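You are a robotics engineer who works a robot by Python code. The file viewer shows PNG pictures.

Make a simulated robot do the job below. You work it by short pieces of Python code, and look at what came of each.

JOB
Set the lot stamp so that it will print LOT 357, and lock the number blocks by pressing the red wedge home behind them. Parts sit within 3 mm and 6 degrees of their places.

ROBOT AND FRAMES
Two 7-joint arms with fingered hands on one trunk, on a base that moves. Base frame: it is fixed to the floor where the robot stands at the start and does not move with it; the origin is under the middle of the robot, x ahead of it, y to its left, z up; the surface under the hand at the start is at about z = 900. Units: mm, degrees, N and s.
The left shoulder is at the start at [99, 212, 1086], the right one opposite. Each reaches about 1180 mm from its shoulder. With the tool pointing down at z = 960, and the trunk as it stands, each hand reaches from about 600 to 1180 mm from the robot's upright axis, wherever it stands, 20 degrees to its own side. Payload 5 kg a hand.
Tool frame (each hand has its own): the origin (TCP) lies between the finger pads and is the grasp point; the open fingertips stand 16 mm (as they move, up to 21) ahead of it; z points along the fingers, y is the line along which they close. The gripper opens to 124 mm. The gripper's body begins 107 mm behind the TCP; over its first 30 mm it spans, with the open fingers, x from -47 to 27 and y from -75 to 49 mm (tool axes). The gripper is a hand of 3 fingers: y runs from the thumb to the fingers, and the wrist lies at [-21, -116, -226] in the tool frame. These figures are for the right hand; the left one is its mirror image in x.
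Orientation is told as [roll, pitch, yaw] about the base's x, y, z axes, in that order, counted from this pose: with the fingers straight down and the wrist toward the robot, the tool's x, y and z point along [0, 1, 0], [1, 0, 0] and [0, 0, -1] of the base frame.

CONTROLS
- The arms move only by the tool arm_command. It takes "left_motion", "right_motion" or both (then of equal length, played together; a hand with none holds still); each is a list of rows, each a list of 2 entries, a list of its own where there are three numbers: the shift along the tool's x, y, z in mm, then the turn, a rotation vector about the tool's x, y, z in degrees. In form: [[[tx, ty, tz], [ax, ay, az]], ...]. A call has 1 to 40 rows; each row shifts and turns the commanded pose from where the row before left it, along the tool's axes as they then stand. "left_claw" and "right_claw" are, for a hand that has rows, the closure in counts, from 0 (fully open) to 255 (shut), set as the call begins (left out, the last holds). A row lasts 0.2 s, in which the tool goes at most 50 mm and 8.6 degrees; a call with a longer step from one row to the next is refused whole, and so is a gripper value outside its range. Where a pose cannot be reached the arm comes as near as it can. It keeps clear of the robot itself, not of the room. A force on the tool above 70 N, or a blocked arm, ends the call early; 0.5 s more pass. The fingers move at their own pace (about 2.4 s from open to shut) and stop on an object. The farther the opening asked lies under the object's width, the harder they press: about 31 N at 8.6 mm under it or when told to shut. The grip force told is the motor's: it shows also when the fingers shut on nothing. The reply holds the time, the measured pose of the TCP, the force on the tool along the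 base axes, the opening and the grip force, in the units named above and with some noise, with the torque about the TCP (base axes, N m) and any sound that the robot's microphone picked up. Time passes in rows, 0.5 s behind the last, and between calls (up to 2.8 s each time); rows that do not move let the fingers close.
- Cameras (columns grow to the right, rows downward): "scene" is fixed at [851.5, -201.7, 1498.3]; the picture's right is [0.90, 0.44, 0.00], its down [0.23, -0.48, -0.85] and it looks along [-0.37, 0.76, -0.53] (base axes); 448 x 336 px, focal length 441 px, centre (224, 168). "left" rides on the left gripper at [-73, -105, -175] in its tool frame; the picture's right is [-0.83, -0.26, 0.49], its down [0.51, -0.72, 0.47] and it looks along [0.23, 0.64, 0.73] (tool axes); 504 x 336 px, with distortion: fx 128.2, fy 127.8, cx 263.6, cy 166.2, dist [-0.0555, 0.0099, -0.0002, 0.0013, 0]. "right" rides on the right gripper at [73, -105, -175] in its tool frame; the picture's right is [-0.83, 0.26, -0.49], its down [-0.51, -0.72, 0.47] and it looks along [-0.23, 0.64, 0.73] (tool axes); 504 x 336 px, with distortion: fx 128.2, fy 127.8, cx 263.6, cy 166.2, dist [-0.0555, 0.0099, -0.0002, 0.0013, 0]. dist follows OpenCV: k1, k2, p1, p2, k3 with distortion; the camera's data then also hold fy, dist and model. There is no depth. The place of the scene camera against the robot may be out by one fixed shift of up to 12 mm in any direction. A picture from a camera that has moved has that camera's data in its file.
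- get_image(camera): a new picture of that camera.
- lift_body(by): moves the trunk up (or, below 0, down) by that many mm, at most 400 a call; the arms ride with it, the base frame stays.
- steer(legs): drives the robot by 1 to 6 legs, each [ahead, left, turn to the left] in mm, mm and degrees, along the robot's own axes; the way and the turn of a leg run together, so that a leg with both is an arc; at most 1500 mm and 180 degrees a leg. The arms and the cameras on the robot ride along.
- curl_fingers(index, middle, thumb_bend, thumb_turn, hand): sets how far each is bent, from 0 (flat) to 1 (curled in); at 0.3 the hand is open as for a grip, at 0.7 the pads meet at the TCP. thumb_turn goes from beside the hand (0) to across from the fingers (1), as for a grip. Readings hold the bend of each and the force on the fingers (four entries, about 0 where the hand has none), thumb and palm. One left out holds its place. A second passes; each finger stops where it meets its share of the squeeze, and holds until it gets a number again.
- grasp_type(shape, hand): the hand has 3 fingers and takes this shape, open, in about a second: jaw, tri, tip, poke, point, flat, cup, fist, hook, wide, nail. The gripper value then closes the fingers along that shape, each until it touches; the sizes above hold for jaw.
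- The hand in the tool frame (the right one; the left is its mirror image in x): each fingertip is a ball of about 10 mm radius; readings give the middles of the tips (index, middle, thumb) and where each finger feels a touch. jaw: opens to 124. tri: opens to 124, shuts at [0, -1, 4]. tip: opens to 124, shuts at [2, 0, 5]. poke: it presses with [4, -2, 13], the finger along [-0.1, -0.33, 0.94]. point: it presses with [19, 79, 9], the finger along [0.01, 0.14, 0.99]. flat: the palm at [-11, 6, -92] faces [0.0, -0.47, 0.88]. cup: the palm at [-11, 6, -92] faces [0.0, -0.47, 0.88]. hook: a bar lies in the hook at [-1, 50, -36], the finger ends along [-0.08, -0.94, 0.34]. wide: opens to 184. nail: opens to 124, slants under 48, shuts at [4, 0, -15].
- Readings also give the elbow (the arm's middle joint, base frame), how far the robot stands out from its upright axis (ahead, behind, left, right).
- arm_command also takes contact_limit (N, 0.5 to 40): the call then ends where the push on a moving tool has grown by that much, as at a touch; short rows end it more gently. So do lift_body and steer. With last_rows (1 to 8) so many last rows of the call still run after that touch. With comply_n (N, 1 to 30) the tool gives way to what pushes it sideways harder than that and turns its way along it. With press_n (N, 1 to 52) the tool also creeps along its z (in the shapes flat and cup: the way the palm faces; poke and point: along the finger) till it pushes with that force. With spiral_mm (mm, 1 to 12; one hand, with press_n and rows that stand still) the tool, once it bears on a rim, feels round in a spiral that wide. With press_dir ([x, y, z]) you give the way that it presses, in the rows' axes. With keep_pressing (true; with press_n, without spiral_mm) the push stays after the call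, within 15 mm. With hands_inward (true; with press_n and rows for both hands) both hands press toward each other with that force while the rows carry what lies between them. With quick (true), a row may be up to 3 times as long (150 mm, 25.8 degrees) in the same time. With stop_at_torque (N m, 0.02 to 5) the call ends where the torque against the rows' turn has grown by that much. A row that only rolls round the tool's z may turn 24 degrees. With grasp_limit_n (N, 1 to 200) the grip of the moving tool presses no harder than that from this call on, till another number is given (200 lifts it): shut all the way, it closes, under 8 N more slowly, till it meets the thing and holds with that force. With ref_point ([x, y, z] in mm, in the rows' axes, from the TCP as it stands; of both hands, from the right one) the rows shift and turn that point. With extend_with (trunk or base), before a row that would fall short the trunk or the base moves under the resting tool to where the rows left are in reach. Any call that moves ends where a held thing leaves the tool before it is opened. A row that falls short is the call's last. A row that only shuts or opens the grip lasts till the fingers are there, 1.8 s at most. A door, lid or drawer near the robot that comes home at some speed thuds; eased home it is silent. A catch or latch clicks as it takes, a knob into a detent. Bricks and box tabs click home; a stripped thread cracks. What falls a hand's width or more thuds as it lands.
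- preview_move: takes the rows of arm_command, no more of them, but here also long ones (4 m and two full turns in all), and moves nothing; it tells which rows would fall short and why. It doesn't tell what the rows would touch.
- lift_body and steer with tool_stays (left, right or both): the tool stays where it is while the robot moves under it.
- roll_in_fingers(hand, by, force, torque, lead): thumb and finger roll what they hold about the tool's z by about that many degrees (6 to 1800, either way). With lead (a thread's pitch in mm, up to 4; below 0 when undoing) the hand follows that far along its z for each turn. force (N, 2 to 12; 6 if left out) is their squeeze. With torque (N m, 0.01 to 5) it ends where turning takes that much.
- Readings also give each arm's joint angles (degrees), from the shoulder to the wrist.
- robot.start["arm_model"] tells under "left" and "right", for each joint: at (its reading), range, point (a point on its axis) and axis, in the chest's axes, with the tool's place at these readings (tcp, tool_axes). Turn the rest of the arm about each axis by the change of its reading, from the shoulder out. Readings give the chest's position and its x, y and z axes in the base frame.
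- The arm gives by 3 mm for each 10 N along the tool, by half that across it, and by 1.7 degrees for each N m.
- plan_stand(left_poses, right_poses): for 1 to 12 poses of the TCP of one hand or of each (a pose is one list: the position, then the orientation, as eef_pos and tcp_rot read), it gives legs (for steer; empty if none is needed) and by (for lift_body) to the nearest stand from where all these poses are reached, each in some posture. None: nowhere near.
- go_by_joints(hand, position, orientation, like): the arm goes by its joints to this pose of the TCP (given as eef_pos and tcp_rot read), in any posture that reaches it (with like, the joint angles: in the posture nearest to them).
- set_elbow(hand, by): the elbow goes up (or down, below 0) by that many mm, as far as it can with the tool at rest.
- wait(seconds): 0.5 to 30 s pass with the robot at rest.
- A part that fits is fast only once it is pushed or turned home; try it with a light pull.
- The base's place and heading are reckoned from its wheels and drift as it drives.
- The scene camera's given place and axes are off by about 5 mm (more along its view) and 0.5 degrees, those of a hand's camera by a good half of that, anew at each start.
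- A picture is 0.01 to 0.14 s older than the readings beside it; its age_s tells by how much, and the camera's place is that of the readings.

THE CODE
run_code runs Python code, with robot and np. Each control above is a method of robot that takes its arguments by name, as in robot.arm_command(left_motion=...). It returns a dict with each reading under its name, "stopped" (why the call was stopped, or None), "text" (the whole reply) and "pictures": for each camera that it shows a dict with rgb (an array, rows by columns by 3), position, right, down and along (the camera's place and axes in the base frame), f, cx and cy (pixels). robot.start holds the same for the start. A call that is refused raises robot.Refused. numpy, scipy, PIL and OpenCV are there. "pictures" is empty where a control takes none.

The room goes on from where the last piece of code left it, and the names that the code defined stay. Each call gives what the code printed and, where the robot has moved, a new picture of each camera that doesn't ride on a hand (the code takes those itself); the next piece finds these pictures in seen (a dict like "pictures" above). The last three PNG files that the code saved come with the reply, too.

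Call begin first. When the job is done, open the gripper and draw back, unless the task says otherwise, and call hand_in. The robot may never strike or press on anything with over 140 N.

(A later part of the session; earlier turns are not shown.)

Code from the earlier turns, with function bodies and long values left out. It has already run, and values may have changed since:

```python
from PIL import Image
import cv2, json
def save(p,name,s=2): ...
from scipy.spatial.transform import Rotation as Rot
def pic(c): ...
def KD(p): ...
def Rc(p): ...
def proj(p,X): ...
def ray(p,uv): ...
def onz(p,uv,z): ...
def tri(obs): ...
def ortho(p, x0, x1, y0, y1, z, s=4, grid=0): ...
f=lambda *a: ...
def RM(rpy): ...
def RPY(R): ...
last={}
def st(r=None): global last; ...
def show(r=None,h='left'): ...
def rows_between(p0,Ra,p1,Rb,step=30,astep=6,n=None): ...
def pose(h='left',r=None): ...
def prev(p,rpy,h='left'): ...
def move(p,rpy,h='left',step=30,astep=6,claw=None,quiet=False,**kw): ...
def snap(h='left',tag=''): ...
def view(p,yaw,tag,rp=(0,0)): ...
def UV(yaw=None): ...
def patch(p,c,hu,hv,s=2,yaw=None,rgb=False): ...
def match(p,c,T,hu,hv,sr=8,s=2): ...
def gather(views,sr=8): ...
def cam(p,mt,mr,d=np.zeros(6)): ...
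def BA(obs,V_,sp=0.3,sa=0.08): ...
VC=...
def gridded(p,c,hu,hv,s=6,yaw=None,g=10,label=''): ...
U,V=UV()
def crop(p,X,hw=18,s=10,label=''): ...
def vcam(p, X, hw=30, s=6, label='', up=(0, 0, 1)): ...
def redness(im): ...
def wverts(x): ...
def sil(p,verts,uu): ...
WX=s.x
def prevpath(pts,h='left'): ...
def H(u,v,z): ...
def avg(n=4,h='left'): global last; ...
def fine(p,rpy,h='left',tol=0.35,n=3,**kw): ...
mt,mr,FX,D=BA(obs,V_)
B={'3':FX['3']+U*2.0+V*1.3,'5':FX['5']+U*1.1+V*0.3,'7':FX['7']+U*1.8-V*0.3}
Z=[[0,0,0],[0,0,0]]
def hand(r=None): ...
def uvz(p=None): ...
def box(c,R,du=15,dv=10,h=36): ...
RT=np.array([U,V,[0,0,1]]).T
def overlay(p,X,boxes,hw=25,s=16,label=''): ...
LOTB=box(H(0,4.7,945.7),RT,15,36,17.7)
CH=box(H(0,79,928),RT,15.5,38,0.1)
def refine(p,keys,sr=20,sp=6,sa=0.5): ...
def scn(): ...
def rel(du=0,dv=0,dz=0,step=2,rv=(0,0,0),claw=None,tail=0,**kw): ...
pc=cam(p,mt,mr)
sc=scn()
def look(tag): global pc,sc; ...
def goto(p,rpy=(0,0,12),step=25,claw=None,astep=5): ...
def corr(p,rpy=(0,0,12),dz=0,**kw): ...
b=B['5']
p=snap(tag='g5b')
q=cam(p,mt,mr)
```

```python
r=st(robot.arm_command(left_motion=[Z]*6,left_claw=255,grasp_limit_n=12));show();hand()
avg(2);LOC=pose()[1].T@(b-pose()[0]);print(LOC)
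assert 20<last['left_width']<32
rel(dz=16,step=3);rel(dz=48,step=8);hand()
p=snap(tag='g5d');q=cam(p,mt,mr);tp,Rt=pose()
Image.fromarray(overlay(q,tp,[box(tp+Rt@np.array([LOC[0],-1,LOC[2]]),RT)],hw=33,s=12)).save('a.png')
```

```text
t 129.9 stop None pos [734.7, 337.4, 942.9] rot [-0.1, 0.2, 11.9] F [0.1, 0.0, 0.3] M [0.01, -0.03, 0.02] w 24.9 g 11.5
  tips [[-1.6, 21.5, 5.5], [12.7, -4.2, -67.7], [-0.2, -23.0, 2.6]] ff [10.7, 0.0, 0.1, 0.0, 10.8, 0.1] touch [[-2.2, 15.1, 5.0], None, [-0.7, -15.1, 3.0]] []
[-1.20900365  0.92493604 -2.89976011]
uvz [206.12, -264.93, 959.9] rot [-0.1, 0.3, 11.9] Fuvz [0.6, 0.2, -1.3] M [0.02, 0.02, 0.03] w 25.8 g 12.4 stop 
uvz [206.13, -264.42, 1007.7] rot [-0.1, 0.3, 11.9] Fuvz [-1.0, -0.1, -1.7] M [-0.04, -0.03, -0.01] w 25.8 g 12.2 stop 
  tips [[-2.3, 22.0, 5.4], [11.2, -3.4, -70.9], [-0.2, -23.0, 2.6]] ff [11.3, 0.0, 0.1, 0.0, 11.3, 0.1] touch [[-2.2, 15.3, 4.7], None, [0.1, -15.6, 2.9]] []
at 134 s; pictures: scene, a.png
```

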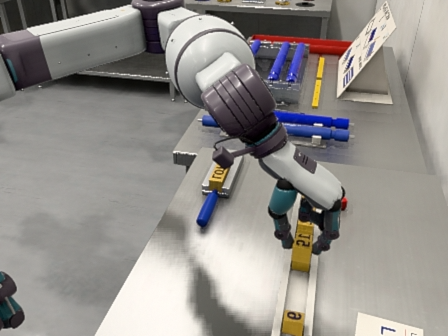

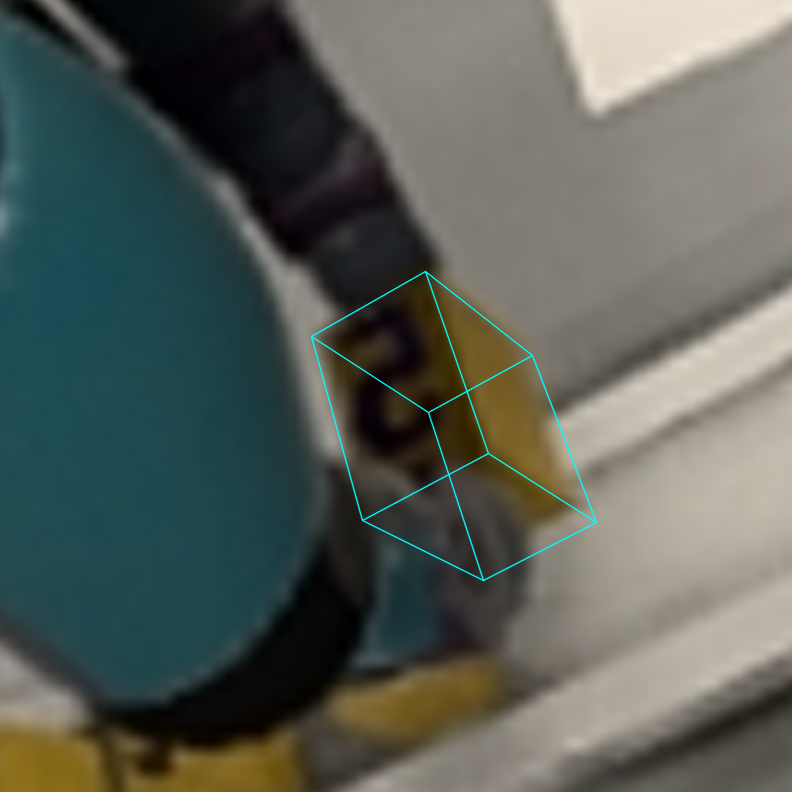

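```python
goto(H(0.2,83,1005),step=20)
corr(H(0.2,83,972),step=5);avg(2);print(uvz(),last['left_tcp_rot']);hand()
def look2(tag,loc,h=36):
    global pc,sc
    p=snap(tag=tag);pc=cam(p,mt,mr);sc=scn();tp,Rt=pose();c0=tp+Rt@np.array(loc)
    Image.fromarray(np.hstack([overlay(pc,tp,[box(c0,RT,h=h),LOTB,CH]),overlay(sc,H(0,80,950),[box(c0,RT,h=h),LOTB,CH])])).save('a.png')
look2('p5',[-1.5,-0.1,-2.9])
```

```text
goto err [ 1.9  -0.73  0.25] [-0.   0.2 11.8] None elbow [-88.2, 658.2, 1147.8]
uvz [0.54, 82.4, 971.8] rot [0.1, -0.2, 11.9] Fuvz [-0.7, -0.3, -1.3] M [0.01, 0.0, -0.02] w 25.0 g 12.0 stop 
[4.700e-01 8.231e+01 9.717e+02] [ 0.1 -0.2 11.8]
  tips [[-1.9, 20.4, 5.3], [11.2, -3.4, -70.9], [0.0, -22.5, 2.9]] ff [11.3, 0.1, 0.1, 0.0, 11.3, 0.0] touch [[-1.9, 14.6, 5.8], None, [-0.2, -14.8, 3.0]] []
at 144 s; pictures: scene, a.png
```

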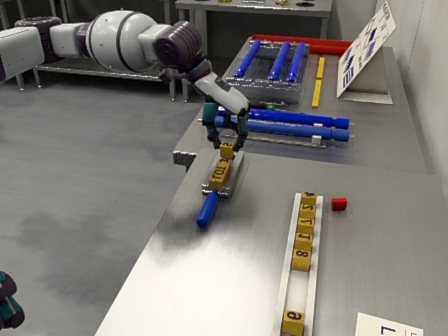

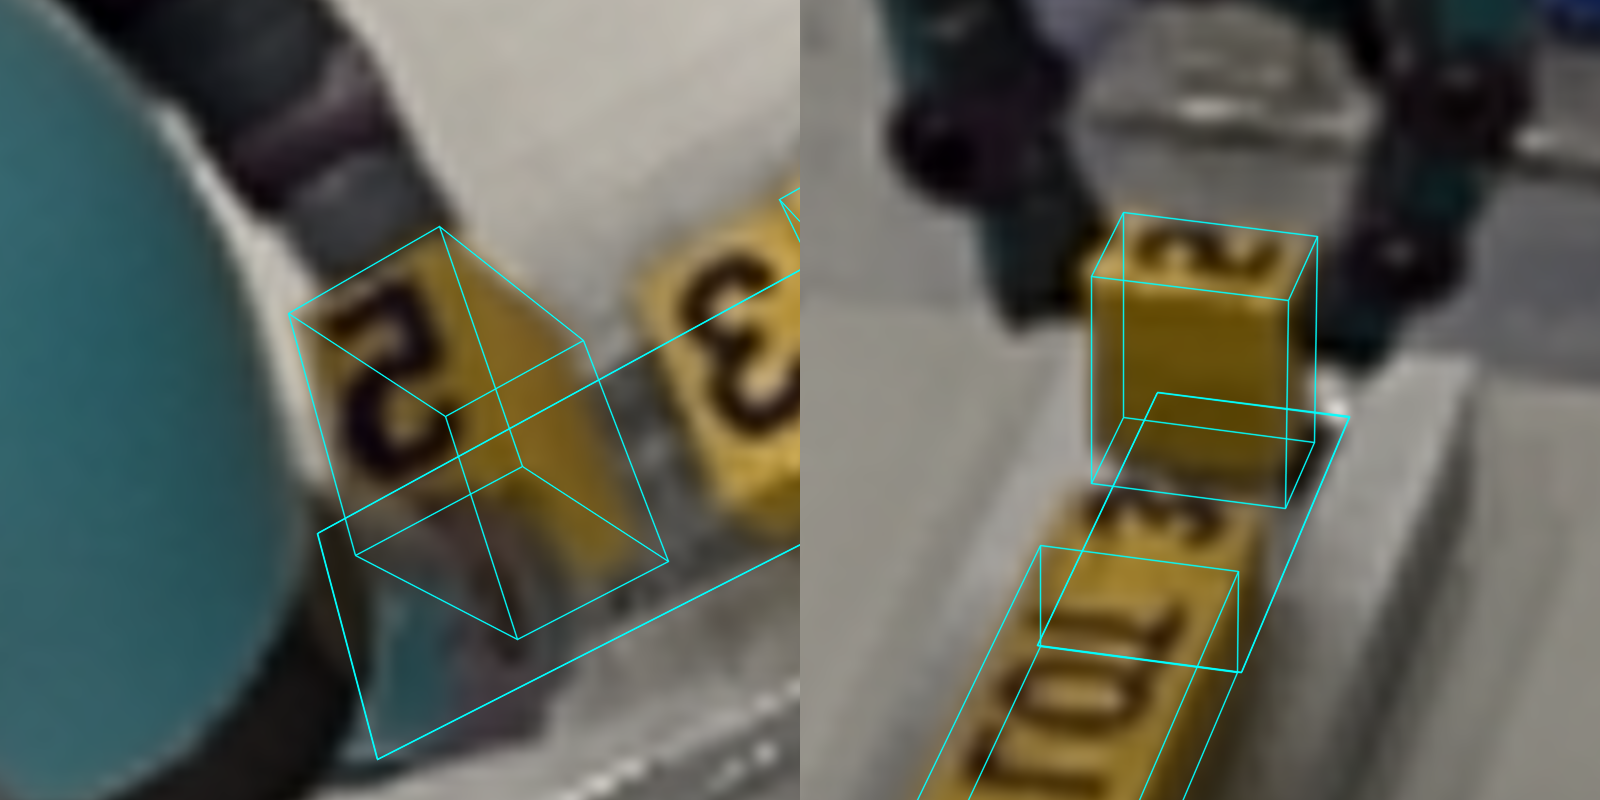

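```python
r=rel(dz=-18,step=1,contact_limit=3);hand()
if not r['stopped']:
    r=rel(dz=946.3-pose()[0][2],step=1,contact_limit=3);hand()
if not r['stopped']:
    r=rel(dv=74-uvz()[1],step=1,contact_limit=3)
    if not r['stopped']: r=rel(dv=-6,step=0.5,contact_limit=2);hand()
avg(2);print(uvz(),last['left_wrist_force'])
look('p5c')
```

```text
uvz [-0.14, 82.54, 953.5] rot [0.1, -0.2, 11.8] Fuvz [-0.3, 1.0, -0.9] M [0.01, 0.0, 0.0] w 25.7 g 12.6 stop 
  tips [[-1.9, 20.4, 5.3], [11.2, -3.4, -70.9], [-1.3, -23.3, 3.9]] ff [10.6, 0.0, 0.1, 0.0, 10.6, 0.0] touch [[-1.8, 14.9, 5.0], None, [-0.7, -15.2, 3.3]] []
uvz [0.19, 82.68, 947.0] rot [0.1, -0.2, 11.8] Fuvz [-0.4, 0.6, -1.6] M [-0.03, 0.0, 0.0] w 24.3 g 12.1 stop 
  tips [[-1.9, 20.4, 5.3], [11.2, -3.4, -70.9], [-0.3, -24.2, 4.1]] ff [10.7, 0.0, 0.1, 0.0, 11.4, 0.1] touch [[-2.0, 14.9, 5.4], None, [-0.1, -14.6, 3.7]] []
uvz [0.37, 74.87, 947.4] rot [0.1, -0.2, 11.9] Fuvz [0.4, -0.1, -1.3] M [0.06, 0.03, 0.01] w 25.4 g 11.9 stop 
uvz [-0.63, 71.61, 947.2] rot [0.1, -0.2, 11.9] Fuvz [-0.2, 0.1, -1.8] M [-0.02, 0.0, -0.01] w 25.5 g 11.6 stop stopped in row 8 (left hand): the force on the tool changed by as much
  tips [[-1.9, 20.4, 5.3], [11.2, -3.4, -70.9], [0.5, -22.9, 2.6]] ff [11.3, 0.1, 0.0, 0.0, 11.4, 0.0] touch [[-1.8, 15.2, 5.3], None, [0.1, -14.9, 3.8]] []
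[-6.3000e-01  7.1610e+01  9.4725e+02] [-0.75  0.85 -1.6 ]
at 155 s; pictures: scene, a.png
```

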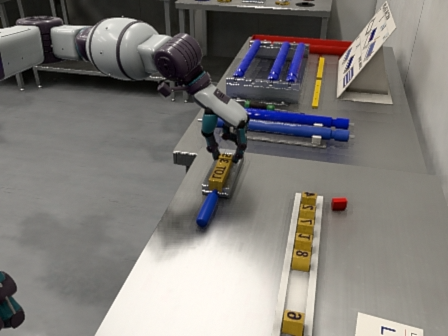

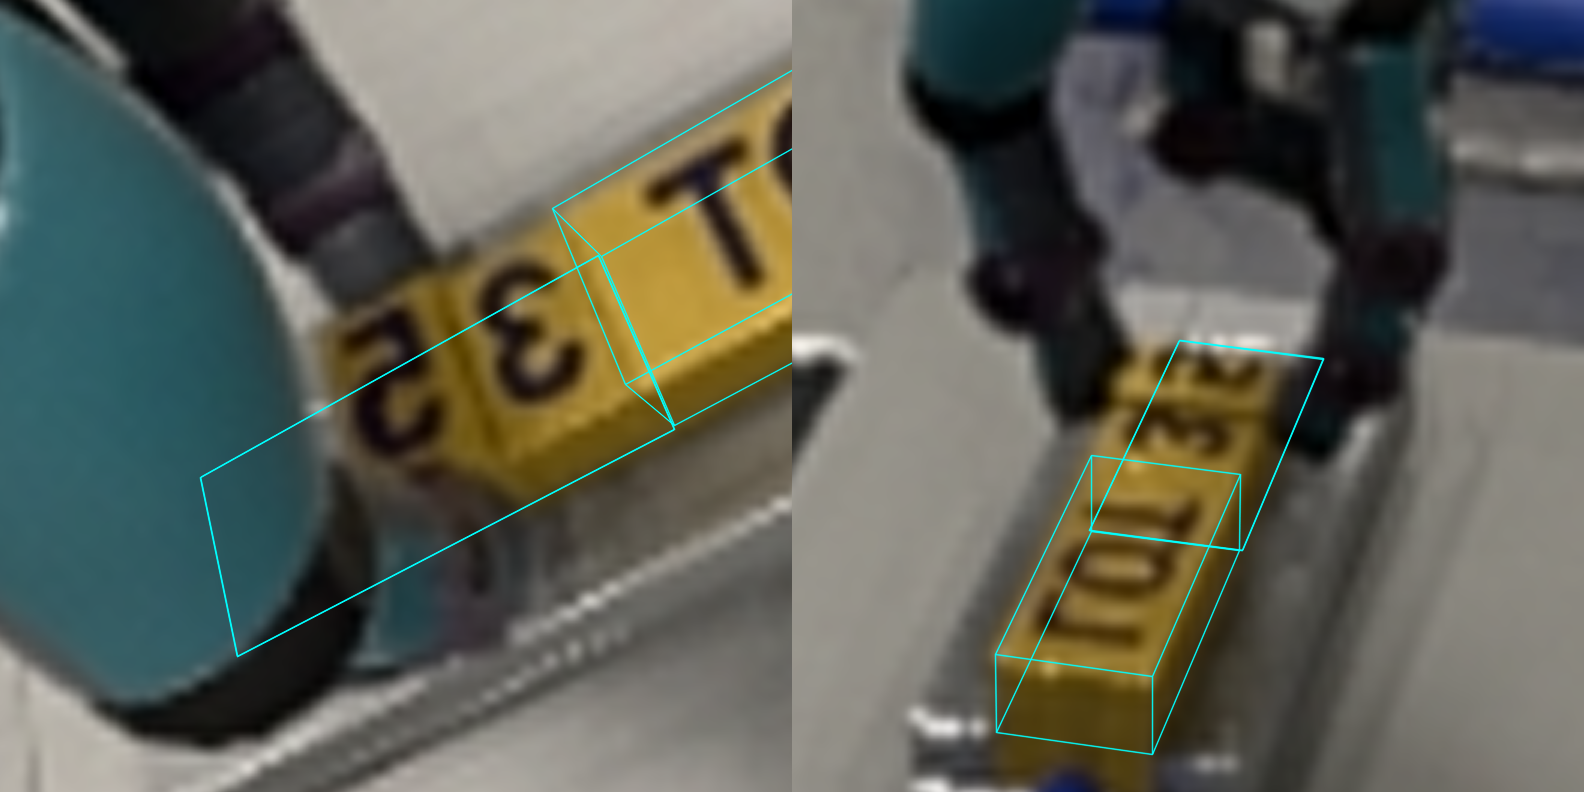

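```python
r=rel(du=0.5,dv=-0.2,dz=-2.5,step=0.5,contact_limit=3);hand()
r=st(robot.arm_command(left_motion=[Z]*4,left_claw=160));show();hand()
r=rel(dz=58,step=6);avg(2)
p=snap(tag='p5d');pc=cam(p,mt,mr)
Image.fromarray(gridded(pc,H(0,60,945.7),30,60,8)).save('b.png')
b=B['7']
goto(np.array([b[0],b[1],1000]))
corr([b[0],b[1],966],step=8);avg(2)
corr(np.array([b[0],b[1],943.5])+V*1,step=3,contact_limit=4);avg(2);print(np.round(RT.T@(pose()[0]-b),2))
p=snap(tag='g7b');q=cam(p,mt,mr);Image.fromarray(overlay(q,b,[box(b,RT)],hw=40,s=10)).save('a.png')
```

```text
uvz [-0.24, 72.44, 944.0] rot [0.1, -0.2, 11.9] Fuvz [0.5, 1.7, -1.5] M [-0.03, -0.01, 0.01] w 25.5 g 12.1 stop 
  tips [[-1.9, 20.4, 5.3], [11.2, -3.4, -70.9], [0.5, -22.9, 2.6]] ff [11.9, 0.0, 0.0, 0.0, 11.4, 0.0] touch [[-2.3, 15.5, 5.3], None, [0.0, -14.7, 2.6]] []
t 158.0 stop None pos [464.7, 623.0, 944.5] rot [0.1, -0.2, 11.8] F [-0.3, -1.0, -0.5] M [-0.02, 0.0, -0.04] w 46.5 g 0.0
  tips [[-1.1, 32.0, 6.1], [11.5, -4.8, -56.5], [0.2, -33.7, 3.1]] ff [0.0, 0.1, 0.0, 0.0, 0.1, 0.1] touch None []
uvz [-0.34, 72.47, 1001.7] rot [0.1, -0.2, 11.8] Fuvz [-0.5, 0.3, 1.1] M [0.04, -0.04, -0.02] w 46.4 g 0.1 stop 
goto err [0.56 0.19 1.05] [ 0.  -0.1 12.4] None elbow [197.0, 676.8, 1223.1]
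uvz [208.58, -127.85, 966.2] rot [0.0, 0.0, 11.9] Fuvz [0.1, -0.1, 0.9] M [0.01, -0.01, 0.0] w 46.4 g 0.0 stop 
uvz [206.01, -127.92, 942.9] rot [0.0, 0.0, 11.9] Fuvz [-0.6, -0.2, -0.3] M [-0.01, -0.01, -0.03] w 46.4 g 0.0 stop 
[-0.88  0.19 -3.12]
at 172 s; pictures: scene, b.png, a.png
```

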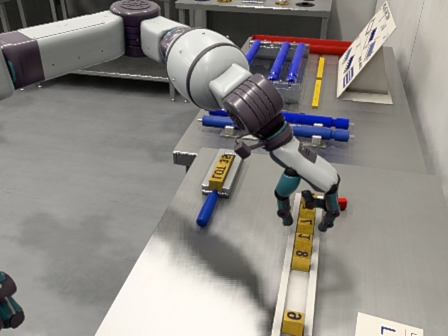

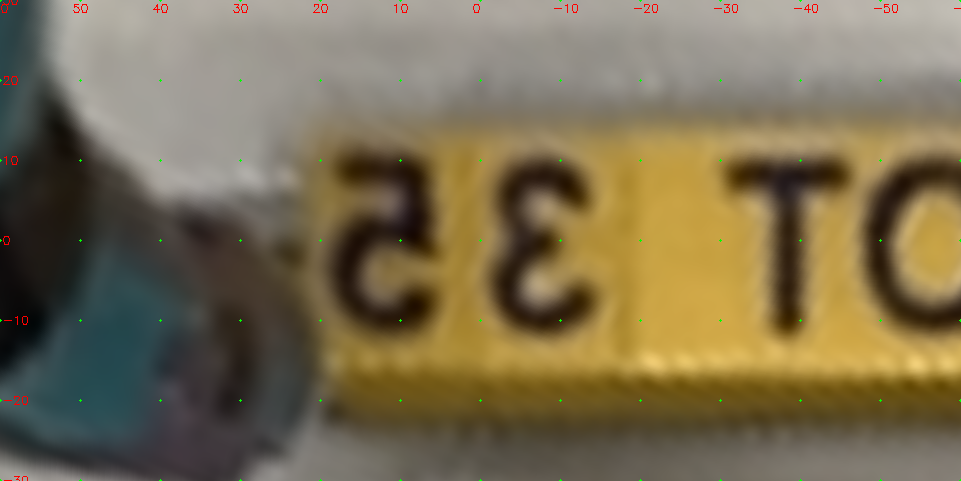

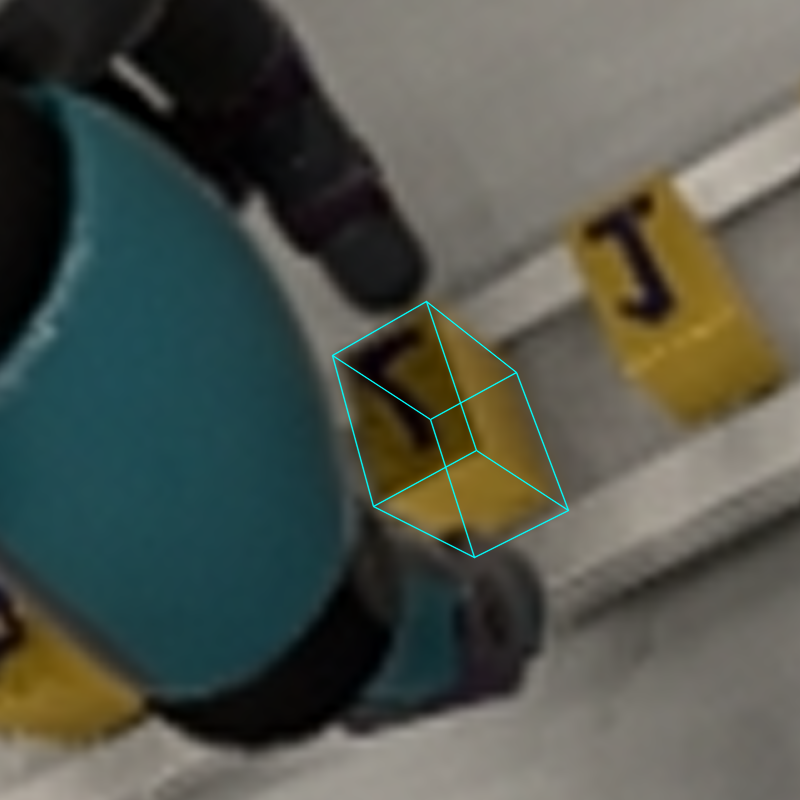

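```python
r=st(robot.arm_command(left_motion=[Z]*6,left_claw=255,grasp_limit_n=12));show();hand()
avg(2);LOC=pose()[1].T@(b-pose()[0]);print(LOC)
assert 20<last['left_width']<32
rel(dz=16,step=3);rel(dz=48,step=8);hand()
goto(H(0.2,100,1005),step=20)
corr(H(0.2,100,972),step=5);avg(2);print(uvz(),last['left_tcp_rot']);hand()
look2('p7',[-1,-0.1,-2.9])
```

```text
t 174.8 stop None pos [706.1, 471.5, 942.8] rot [0.0, 0.0, 11.9] F [-0.2, 0.0, 0.0] M [0.0, 0.0, 0.01] w 24.7 g 11.6
  tips [[-2.5, 20.6, 5.3], [11.9, -3.9, -70.3], [-1.0, -23.8, 2.5]] ff [11.2, 0.1, 0.0, 0.1, 11.2, 0.0] touch [[-2.4, 14.2, 4.8], None, [0.2, -16.0, 3.1]] []
[-0.18430542  0.87623876 -3.22024879]
uvz [206.82, -127.47, 957.5] rot [0.0, 0.0, 11.9] Fuvz [0.3, -0.3, -1.5] M [0.01, -0.01, 0.02] w 24.8 g 11.9 stop 
uvz [206.36, -127.68, 1006.8] rot [0.0, 0.0, 11.9] Fuvz [-1.1, 0.1, -2.3] M [-0.01, -0.02, 0.0] w 25.0 g 12.3 stop 
  tips [[-2.5, 20.6, 5.3], [11.9, -2.1, -71.0], [-1.0, -23.9, 3.2]] ff [11.9, 0.0, 0.0, 0.1, 11.9, 0.1] touch [[-2.5, 13.6, 5.1], None, [-1.3, -16.5, 2.4]] []
goto err [-0.74 -2.04  0.55] [ 0.    0.3  11.75] None elbow [-93.5, 655.1, 1152.8]
uvz [0.96, 102.65, 971.9] rot [0.0, 0.0, 12.5] Fuvz [0.5, -0.7, -2.3] M [-0.02, -0.01, 0.02] w 25.6 g 12.0 stop 
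[8.5000e-01 1.0258e+02 9.7180e+02] [ 0.   0.  12.5]
  tips [[-2.5, 20.6, 5.3], [11.9, -2.1, -71.0], [-1.0, -23.9, 3.2]] ff [11.5, 0.0, 0.0, 0.0, 11.5, 0.0] touch [[-2.4, 14.8, 4.9], None, [-1.0, -15.9, 3.1]] []
at 187 s; pictures: scene, a.png
```

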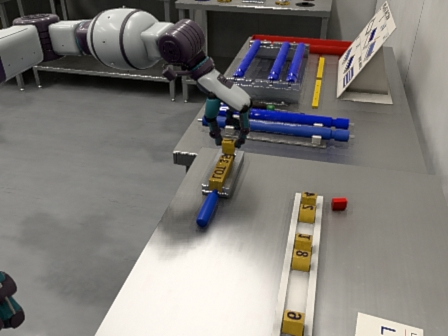

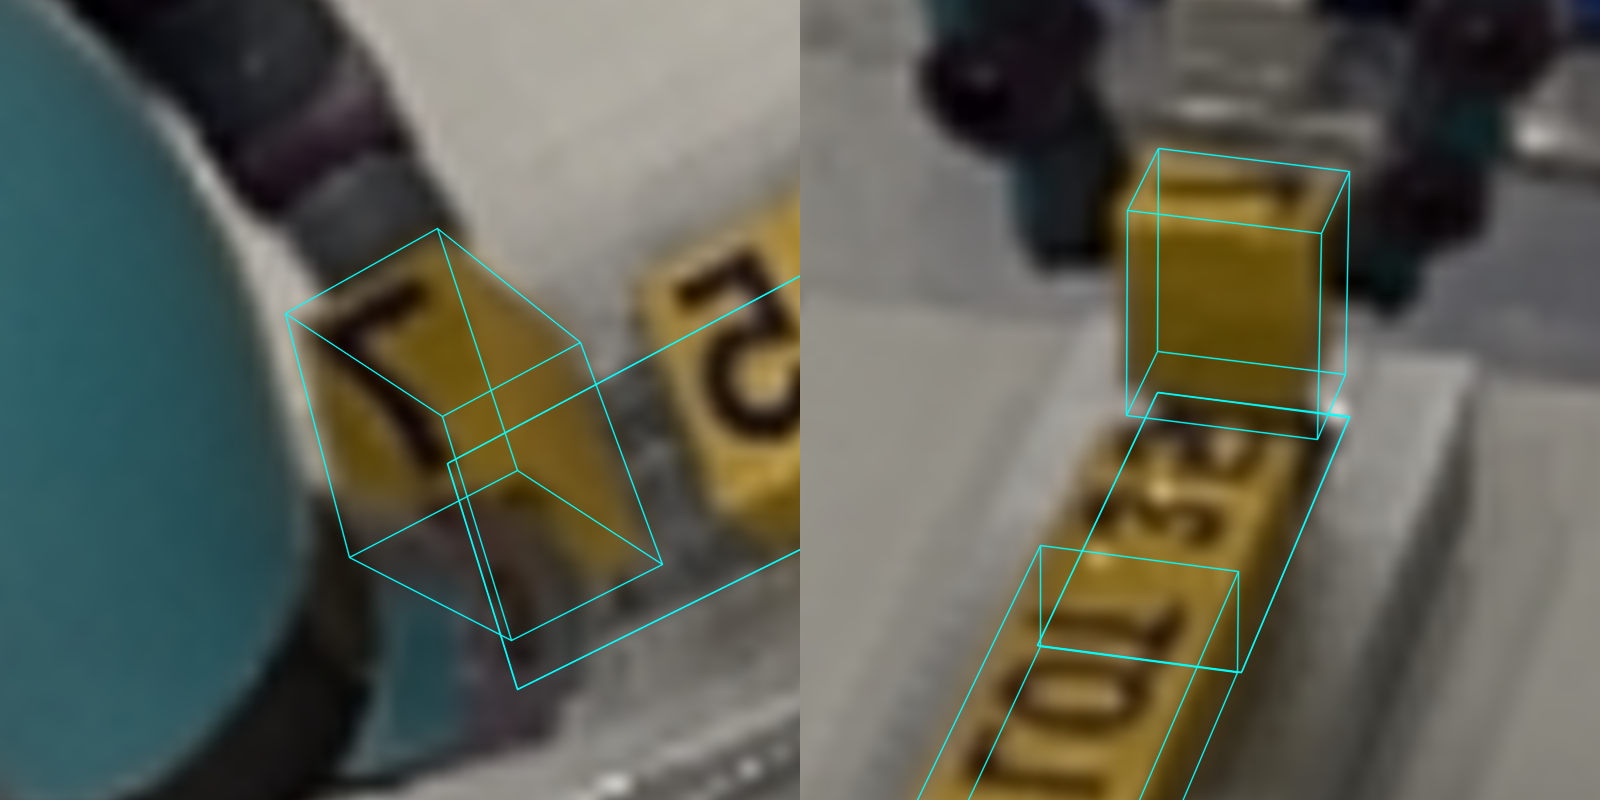

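```python
r=rel(dv=-3,dz=-5,rv=(0,0,-0.4),step=1)
r=rel(dz=-13,step=1,contact_limit=3);hand()
if not r['stopped']:
    r=rel(dz=946.3-pose()[0][2],step=1,contact_limit=3);hand()
if not r['stopped']:
    r=rel(dv=94-uvz()[1],step=1,contact_limit=3)
    if not r['stopped']: r=rel(dv=-6,step=0.5,contact_limit=2.5);hand()
avg(2);print(uvz(),last['left_wrist_force'])
look('p7c')
```

```text
uvz [1.57, 99.25, 967.7] rot [0.1, -0.3, 12.0] Fuvz [-0.3, 0.6, -1.1] M [0.03, 0.01, -0.03] w 25.6 g 12.3 stop 
uvz [1.82, 99.0, 954.2] rot [0.1, -0.3, 12.0] Fuvz [-0.1, 0.2, -1.2] M [0.03, -0.02, 0.02] w 25.2 g 12.0 stop 
  tips [[-2.5, 20.6, 5.3], [11.9, -2.1, -71.0], [0.2, -24.5, 3.1]] ff [11.6, 0.0, 0.0, 0.1, 11.2, 0.0] touch [[-2.6, 13.8, 3.8], None, [0.1, -15.5, 2.9]] []
uvz [0.8, 98.5, 945.7] rot [0.1, -0.3, 12.0] Fuvz [-0.8, -0.2, -1.6] M [-0.01, 0.0, 0.02] w 25.5 g 12.1 stop 
  tips [[-2.5, 20.6, 5.3], [11.9, -2.1, -71.0], [-1.0, -23.8, 3.0]] ff [11.0, 0.0, 0.1, 0.0, 10.9, 0.1] touch [[-2.0, 13.8, 4.9], None, [-1.5, -15.7, 2.7]] []
uvz [0.61, 95.68, 944.5] rot [0.1, -0.3, 12.0] Fuvz [-0.5, 0.0, -0.8] M [0.02, -0.01, 0.01] w 25.5 g 12.0 stop stopped in row 5 (left hand): the force on the tool changed by as much
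[6.700e-01 9.551e+01 9.446e+02] [ 0.1  0.5 -1.4]
at 197 s; pictures: scene, a.png
```

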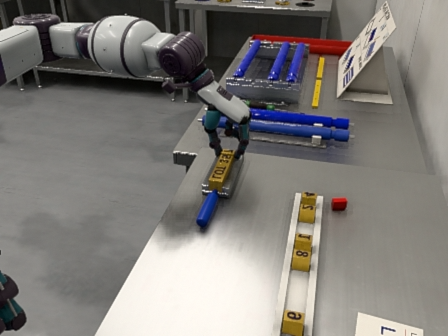

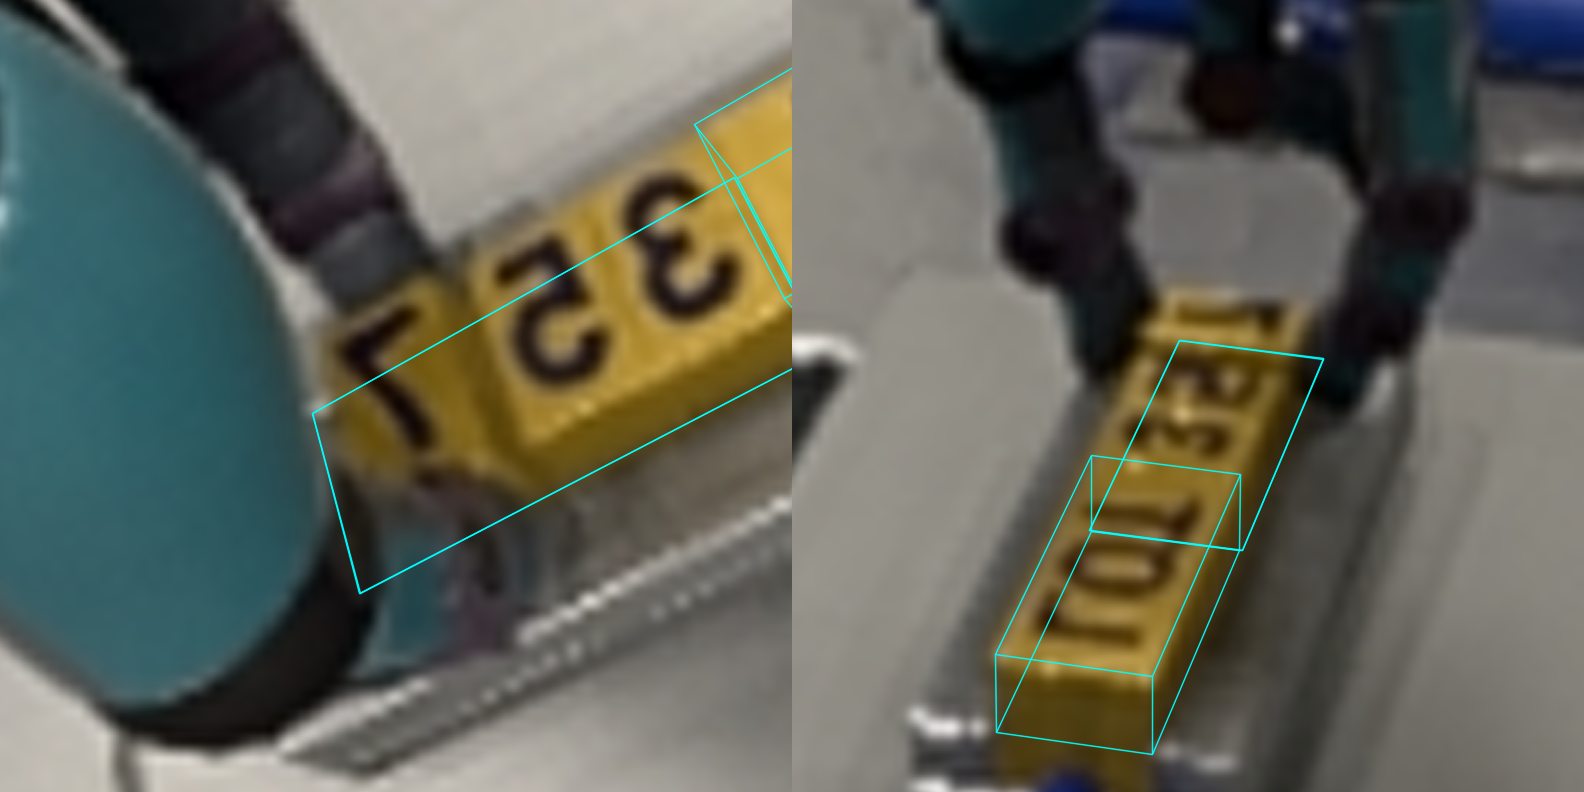

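```python
r=rel(dz=2,step=1)
r=rel(dv=-8,step=0.5,contact_limit=4);hand()
avg(2);print(uvz(),RT.T@last['left_wrist_force'])
look('p7d')
```

```text
uvz [0.82, 95.73, 948.2] rot [0.1, -0.3, 12.0] Fuvz [-0.2, 1.0, -1.6] M [-0.02, 0.0, 0.0] w 25.5 g 11.4 stop 
uvz [0.98, 92.63, 948.2] rot [0.1, -0.3, 12.0] Fuvz [-0.1, 2.0, -1.5] M [0.0, -0.02, 0.0] w 25.0 g 12.0 stop stopped in row 14 (left hand): the force on the tool changed by as muc
  tips [[-1.9, 20.6, 5.0], [11.9, -2.1, -71.0], [0.4, -24.1, 2.9]] ff [11.4, 0.0, 0.0, 0.0, 11.6, 0.0] touch [[-1.8, 13.6, 5.1], None, [-0.8, -16.2, 3.1]] []
[9.300e-01 9.264e+01 9.483e+02] [ 0.56561606  2.18004093 -1.8       ]
at 202 s; pictures: scene, a.png
```

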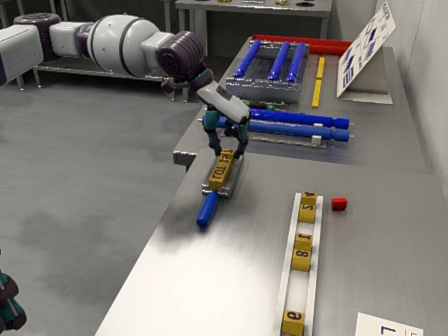

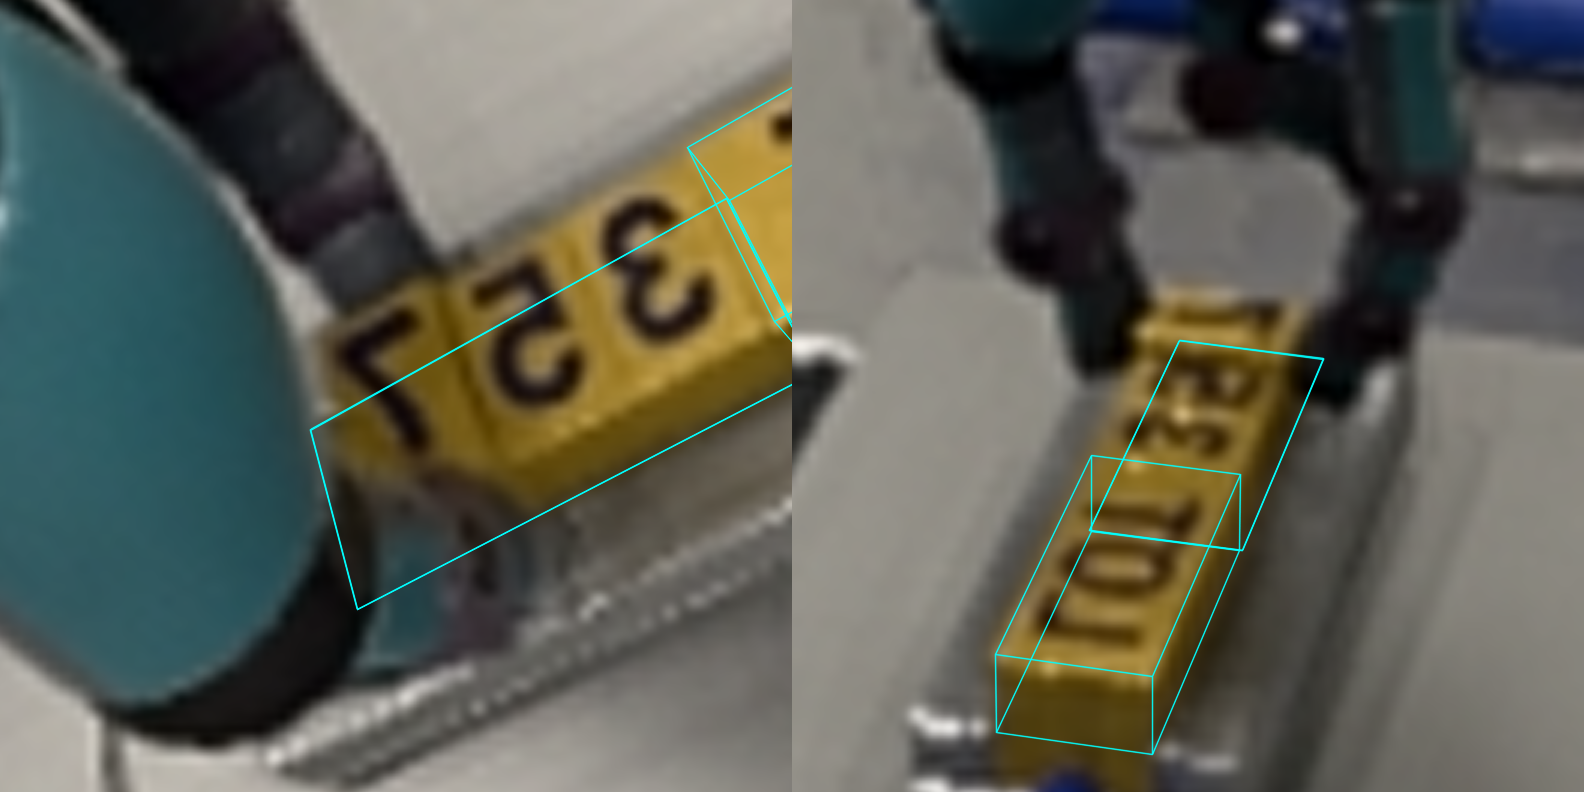

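```python
r=rel(dv=0.3,dz=-3,step=0.5,contact_limit=4);hand()
r=st(robot.arm_command(left_motion=[Z]*4,left_claw=160));show();hand()
r=rel(dz=58,step=6);avg(2)
goto(H(108,175,1000))
p=snap(tag='k1');pc=cam(p,mt,mr);save(p,'a.png',3)
pk=refine(pc,list('TOL42'),sr=5,sp=1,sa=0.1)
Image.fromarray(np.vstack([gridded(pk,H(0,80,z),30,70,8,label='z%d'%z) for z in (945.7,928)])).save('b.png')
```

```text
uvz [1.11, 91.79, 945.7] rot [0.1, -0.3, 12.0] Fuvz [-0.6, 3.2, -0.7] M [0.0, -0.02, 0.03] w 24.4 g 12.1 stop 
  tips [[-1.9, 20.6, 5.0], [11.9, -2.1, -71.0], [-1.2, -24.9, 3.8]] ff [11.7, 0.0, 0.0, 0.0, 11.9, 0.1] touch [[-2.2, 13.8, 4.9], None, [-0.2, -15.6, 3.6]] []
t 205.5 stop None pos [460.0, 643.8, 945.6] rot [0.1, -0.3, 12.0] F [0.1, -0.1, 0.0] M [0.01, -0.02, 0.01] w 44.8 g 0.1
  tips [[-0.9, 32.6, 4.4], [13.0, -3.3, -57.0], [0.0, -33.9, 4.1]] ff [0.0, 0.0, 0.0, 0.0, 0.1, 0.0] touch None []
uvz [0.54, 90.07, 1002.9] rot [0.1, -0.3, 12.0] Fuvz [0.5, -0.3, 0.0] M [-0.01, 0.0, -0.04] w 44.8 g 0.2 stop 
goto err [ 0.78  1.55 -1.  ] [-0.1 -0.1 11.8] None elbow [-7.5, 683.2, 1184.0]
['T', 'O', 'L', '4', '2'] [-0.13  0.23  0.23  0.    0.01  0.03] [ 0.01 -0.03 -0.02 -0.02  0.06  0.03 -0.13  0.11  0.   -0.07]
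at 213 s; pictures: scene, a.png, b.png
```

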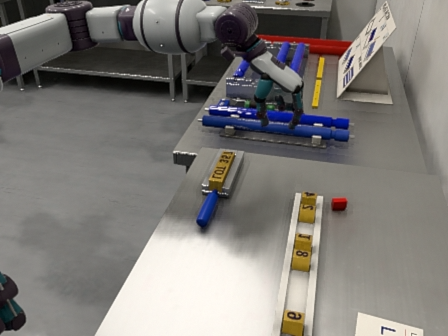

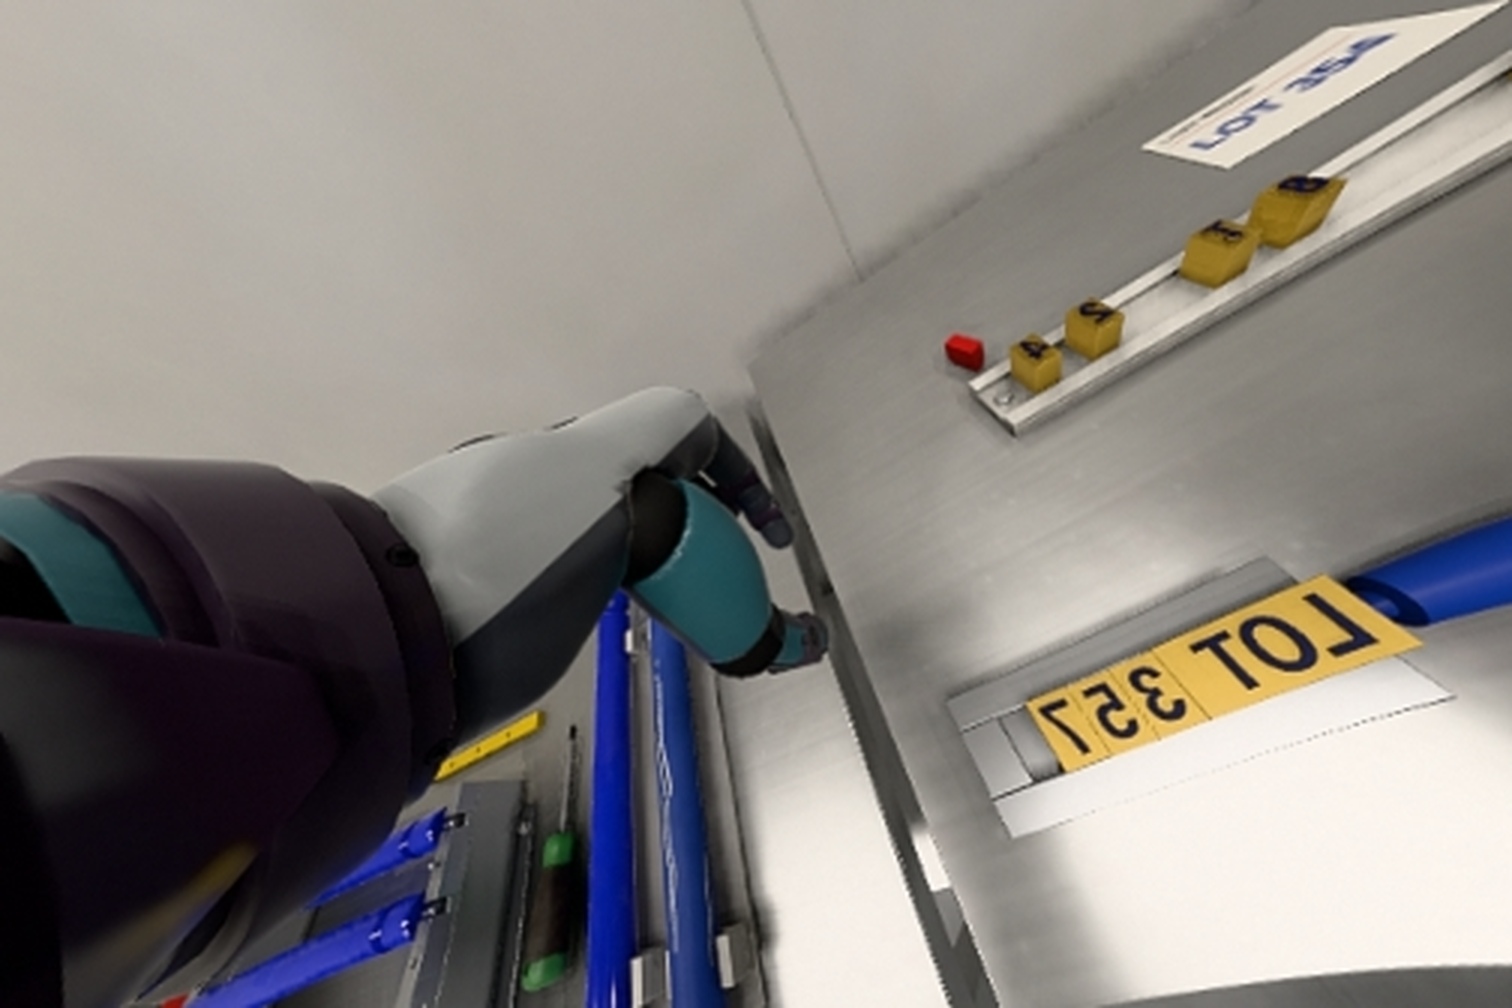

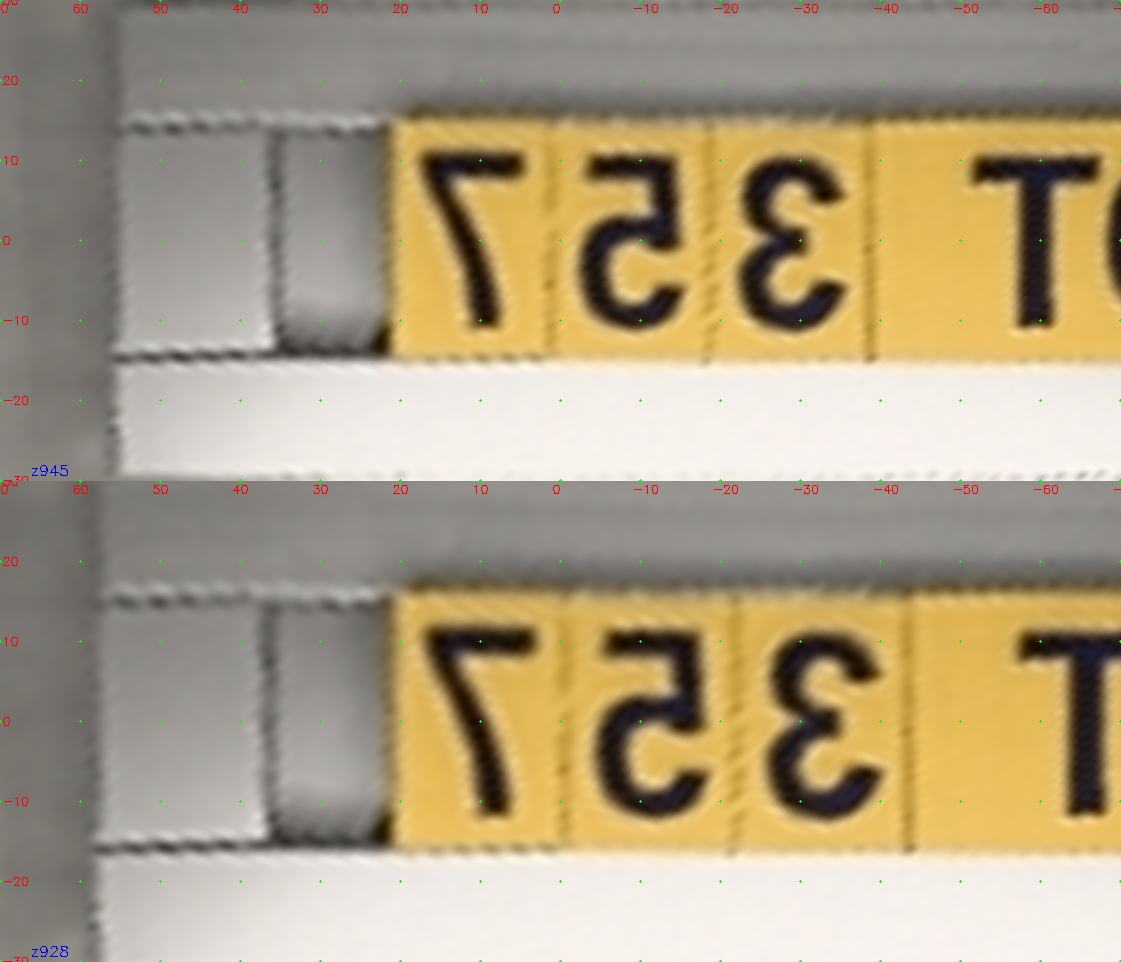

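```python
Wc=np.array([WX[0],WX[1],929.5]);WY=30.2
wu,wv=UV(WY)
print('wedge in rack frame',np.round(RT.T@(Wc-B['5']),1))
goto(np.array([Wc[0],Wc[1],1000.]),rpy=(0,0,WY),claw=172)
tgt=Wc+wu*1.5+wv*1.2
corr([tgt[0],tgt[1],962],rpy=(0,0,WY),step=5);avg(2);hand();print(last['left_width'])
def wover(p,x,hw=25,s=16):
    c=np.array([x[0],x[1],920]);im=crop(p,c,hw,s);u=proj(p,c)[0]
    for q in proj(p,wverts(x)): cv2.circle(im,tuple(((q-u+hw)*s).astype(int).tolist()),3,(0,255,0),-1)
    return im
p=snap(tag='w2');q=cam(p,mt,mr);sc=scn()
Image.fromarray(np.hstack([wover(q,WX),wover(sc,WX)])).save('a.png')
Image.fromarray(gridded(VC['w1'],[Wc[0],Wc[1],918],60,50,6)).save('b.png')
```

```text
wedge in rack frame [ 64.  251.2 -16.3]
goto err [ 0.7  -0.25 -1.3 ] [ 0.   0.4 30.3] None elbow [210.6, 669.7, 1208.2]
uvz [270.75, -14.29, 962.3] rot [0.0, -0.1, 30.3] Fuvz [0.5, -0.4, 0.4] M [0.03, -0.02, 0.02] w 39.8 g 0.0 stop 
  tips [[-0.8, 29.8, 5.3], [11.9, -3.2, -55.4], [-0.8, -31.2, 3.5]] ff [0.0, 0.1, 0.0, 0.0, 0.0, 0.1] touch None []
39.8
at 222 s; pictures: scene, a.png, b.png
```

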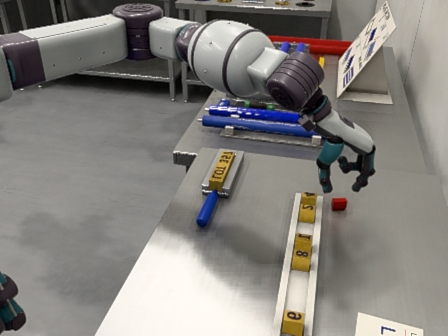

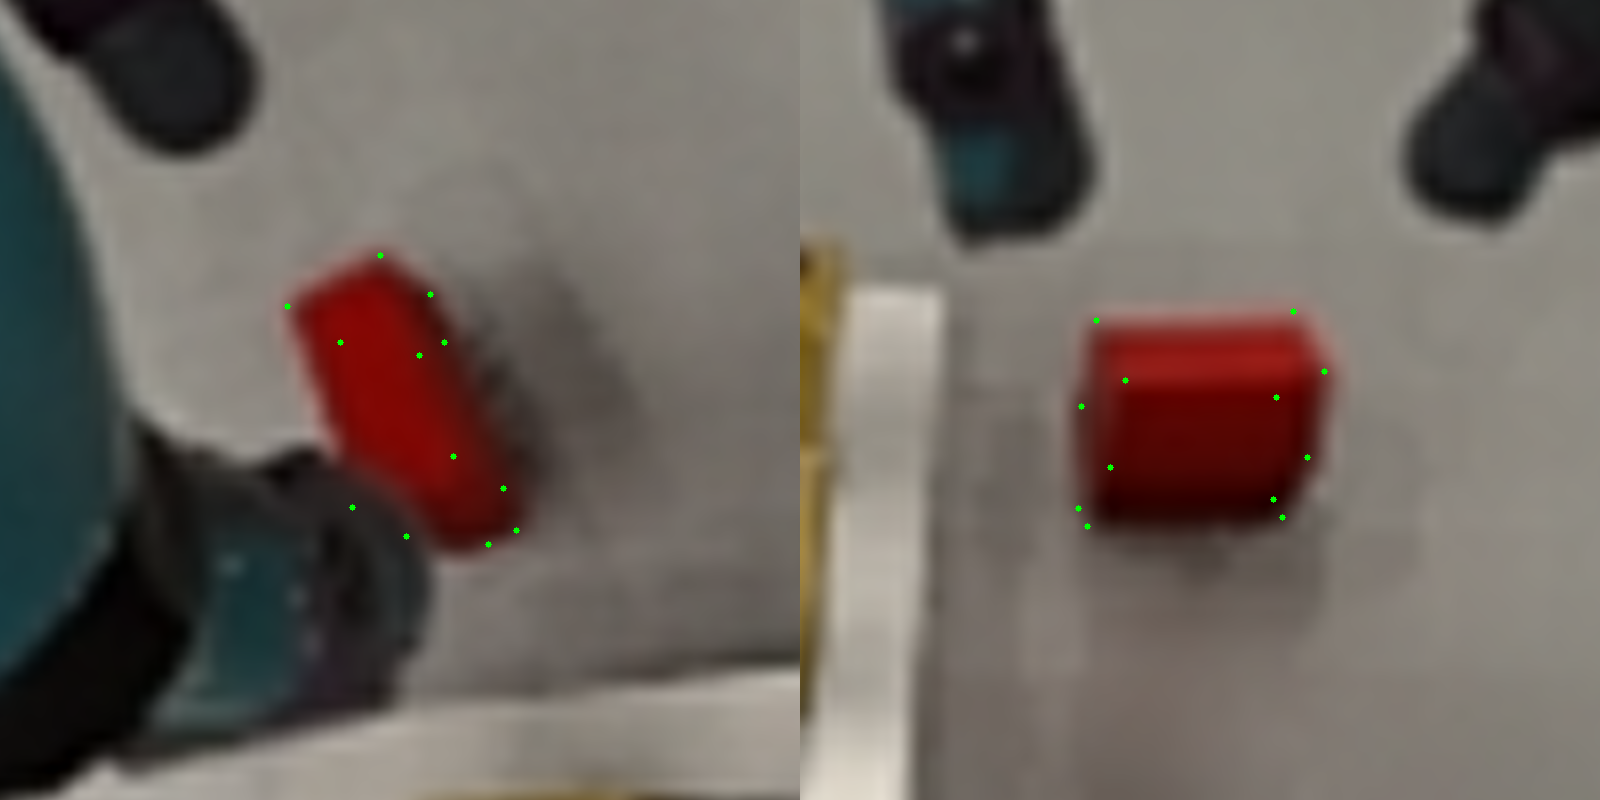

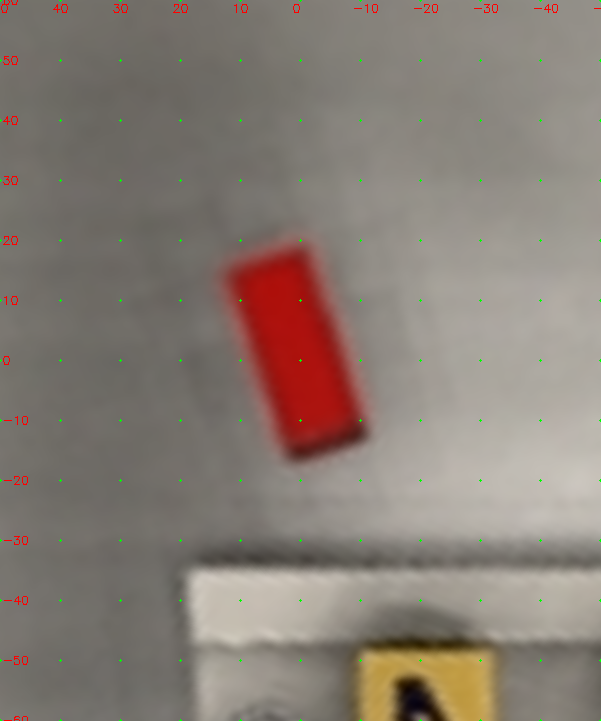

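```python
r=st(robot.arm_command(left_motion=[Z]*4,left_claw=185));show();hand()
tgt=Wc+wu*1.2+wv*1.2
def werr():
    d=pose()[0]-Wc; return np.round([d@wu,d@wv,pose()[0][2]],2)
avg(2);print(werr())
corr([tgt[0],tgt[1],946],rpy=(0,0,WY),step=2,contact_limit=2.5);avg(2);print(werr(),last['left_width']);hand()
p=snap(tag='w3');q=cam(p,mt,mr);sc=scn()
Image.fromarray(np.hstack([wover(q,WX),wover(sc,WX)])).save('a.png')
```

```text
t 222.7 stop None pos [745.8, 596.2, 962.2] rot [0.0, -0.1, 30.3] F [1.1, 0.2, 0.0] M [-0.01, -0.02, -0.02] w 33.9 g 0.1
  tips [[-0.5, 26.2, 4.6], [12.5, -4.1, -57.3], [0.9, -28.0, 2.5]] ff [0.1, 0.0, 0.1, 0.1, 0.1, 0.0] touch None []
[-8.000e-02  9.800e-01  9.622e+02]
uvz [271.31, -13.08, 946.8] rot [0.0, -0.1, 30.3] Fuvz [-0.7, 0.8, -0.4] M [-0.04, 0.0, 0.04] w 33.9 g 0.2 stop 
[7.500e-01 2.000e+00 9.468e+02] 33.9
  tips [[-0.5, 26.2, 4.6], [12.5, -4.1, -57.3], [0.9, -28.0, 2.5]] ff [0.0, 0.0, 0.0, 0.0, 0.0, 0.0] touch None []
at 227 s; pictures: scene, a.png
```

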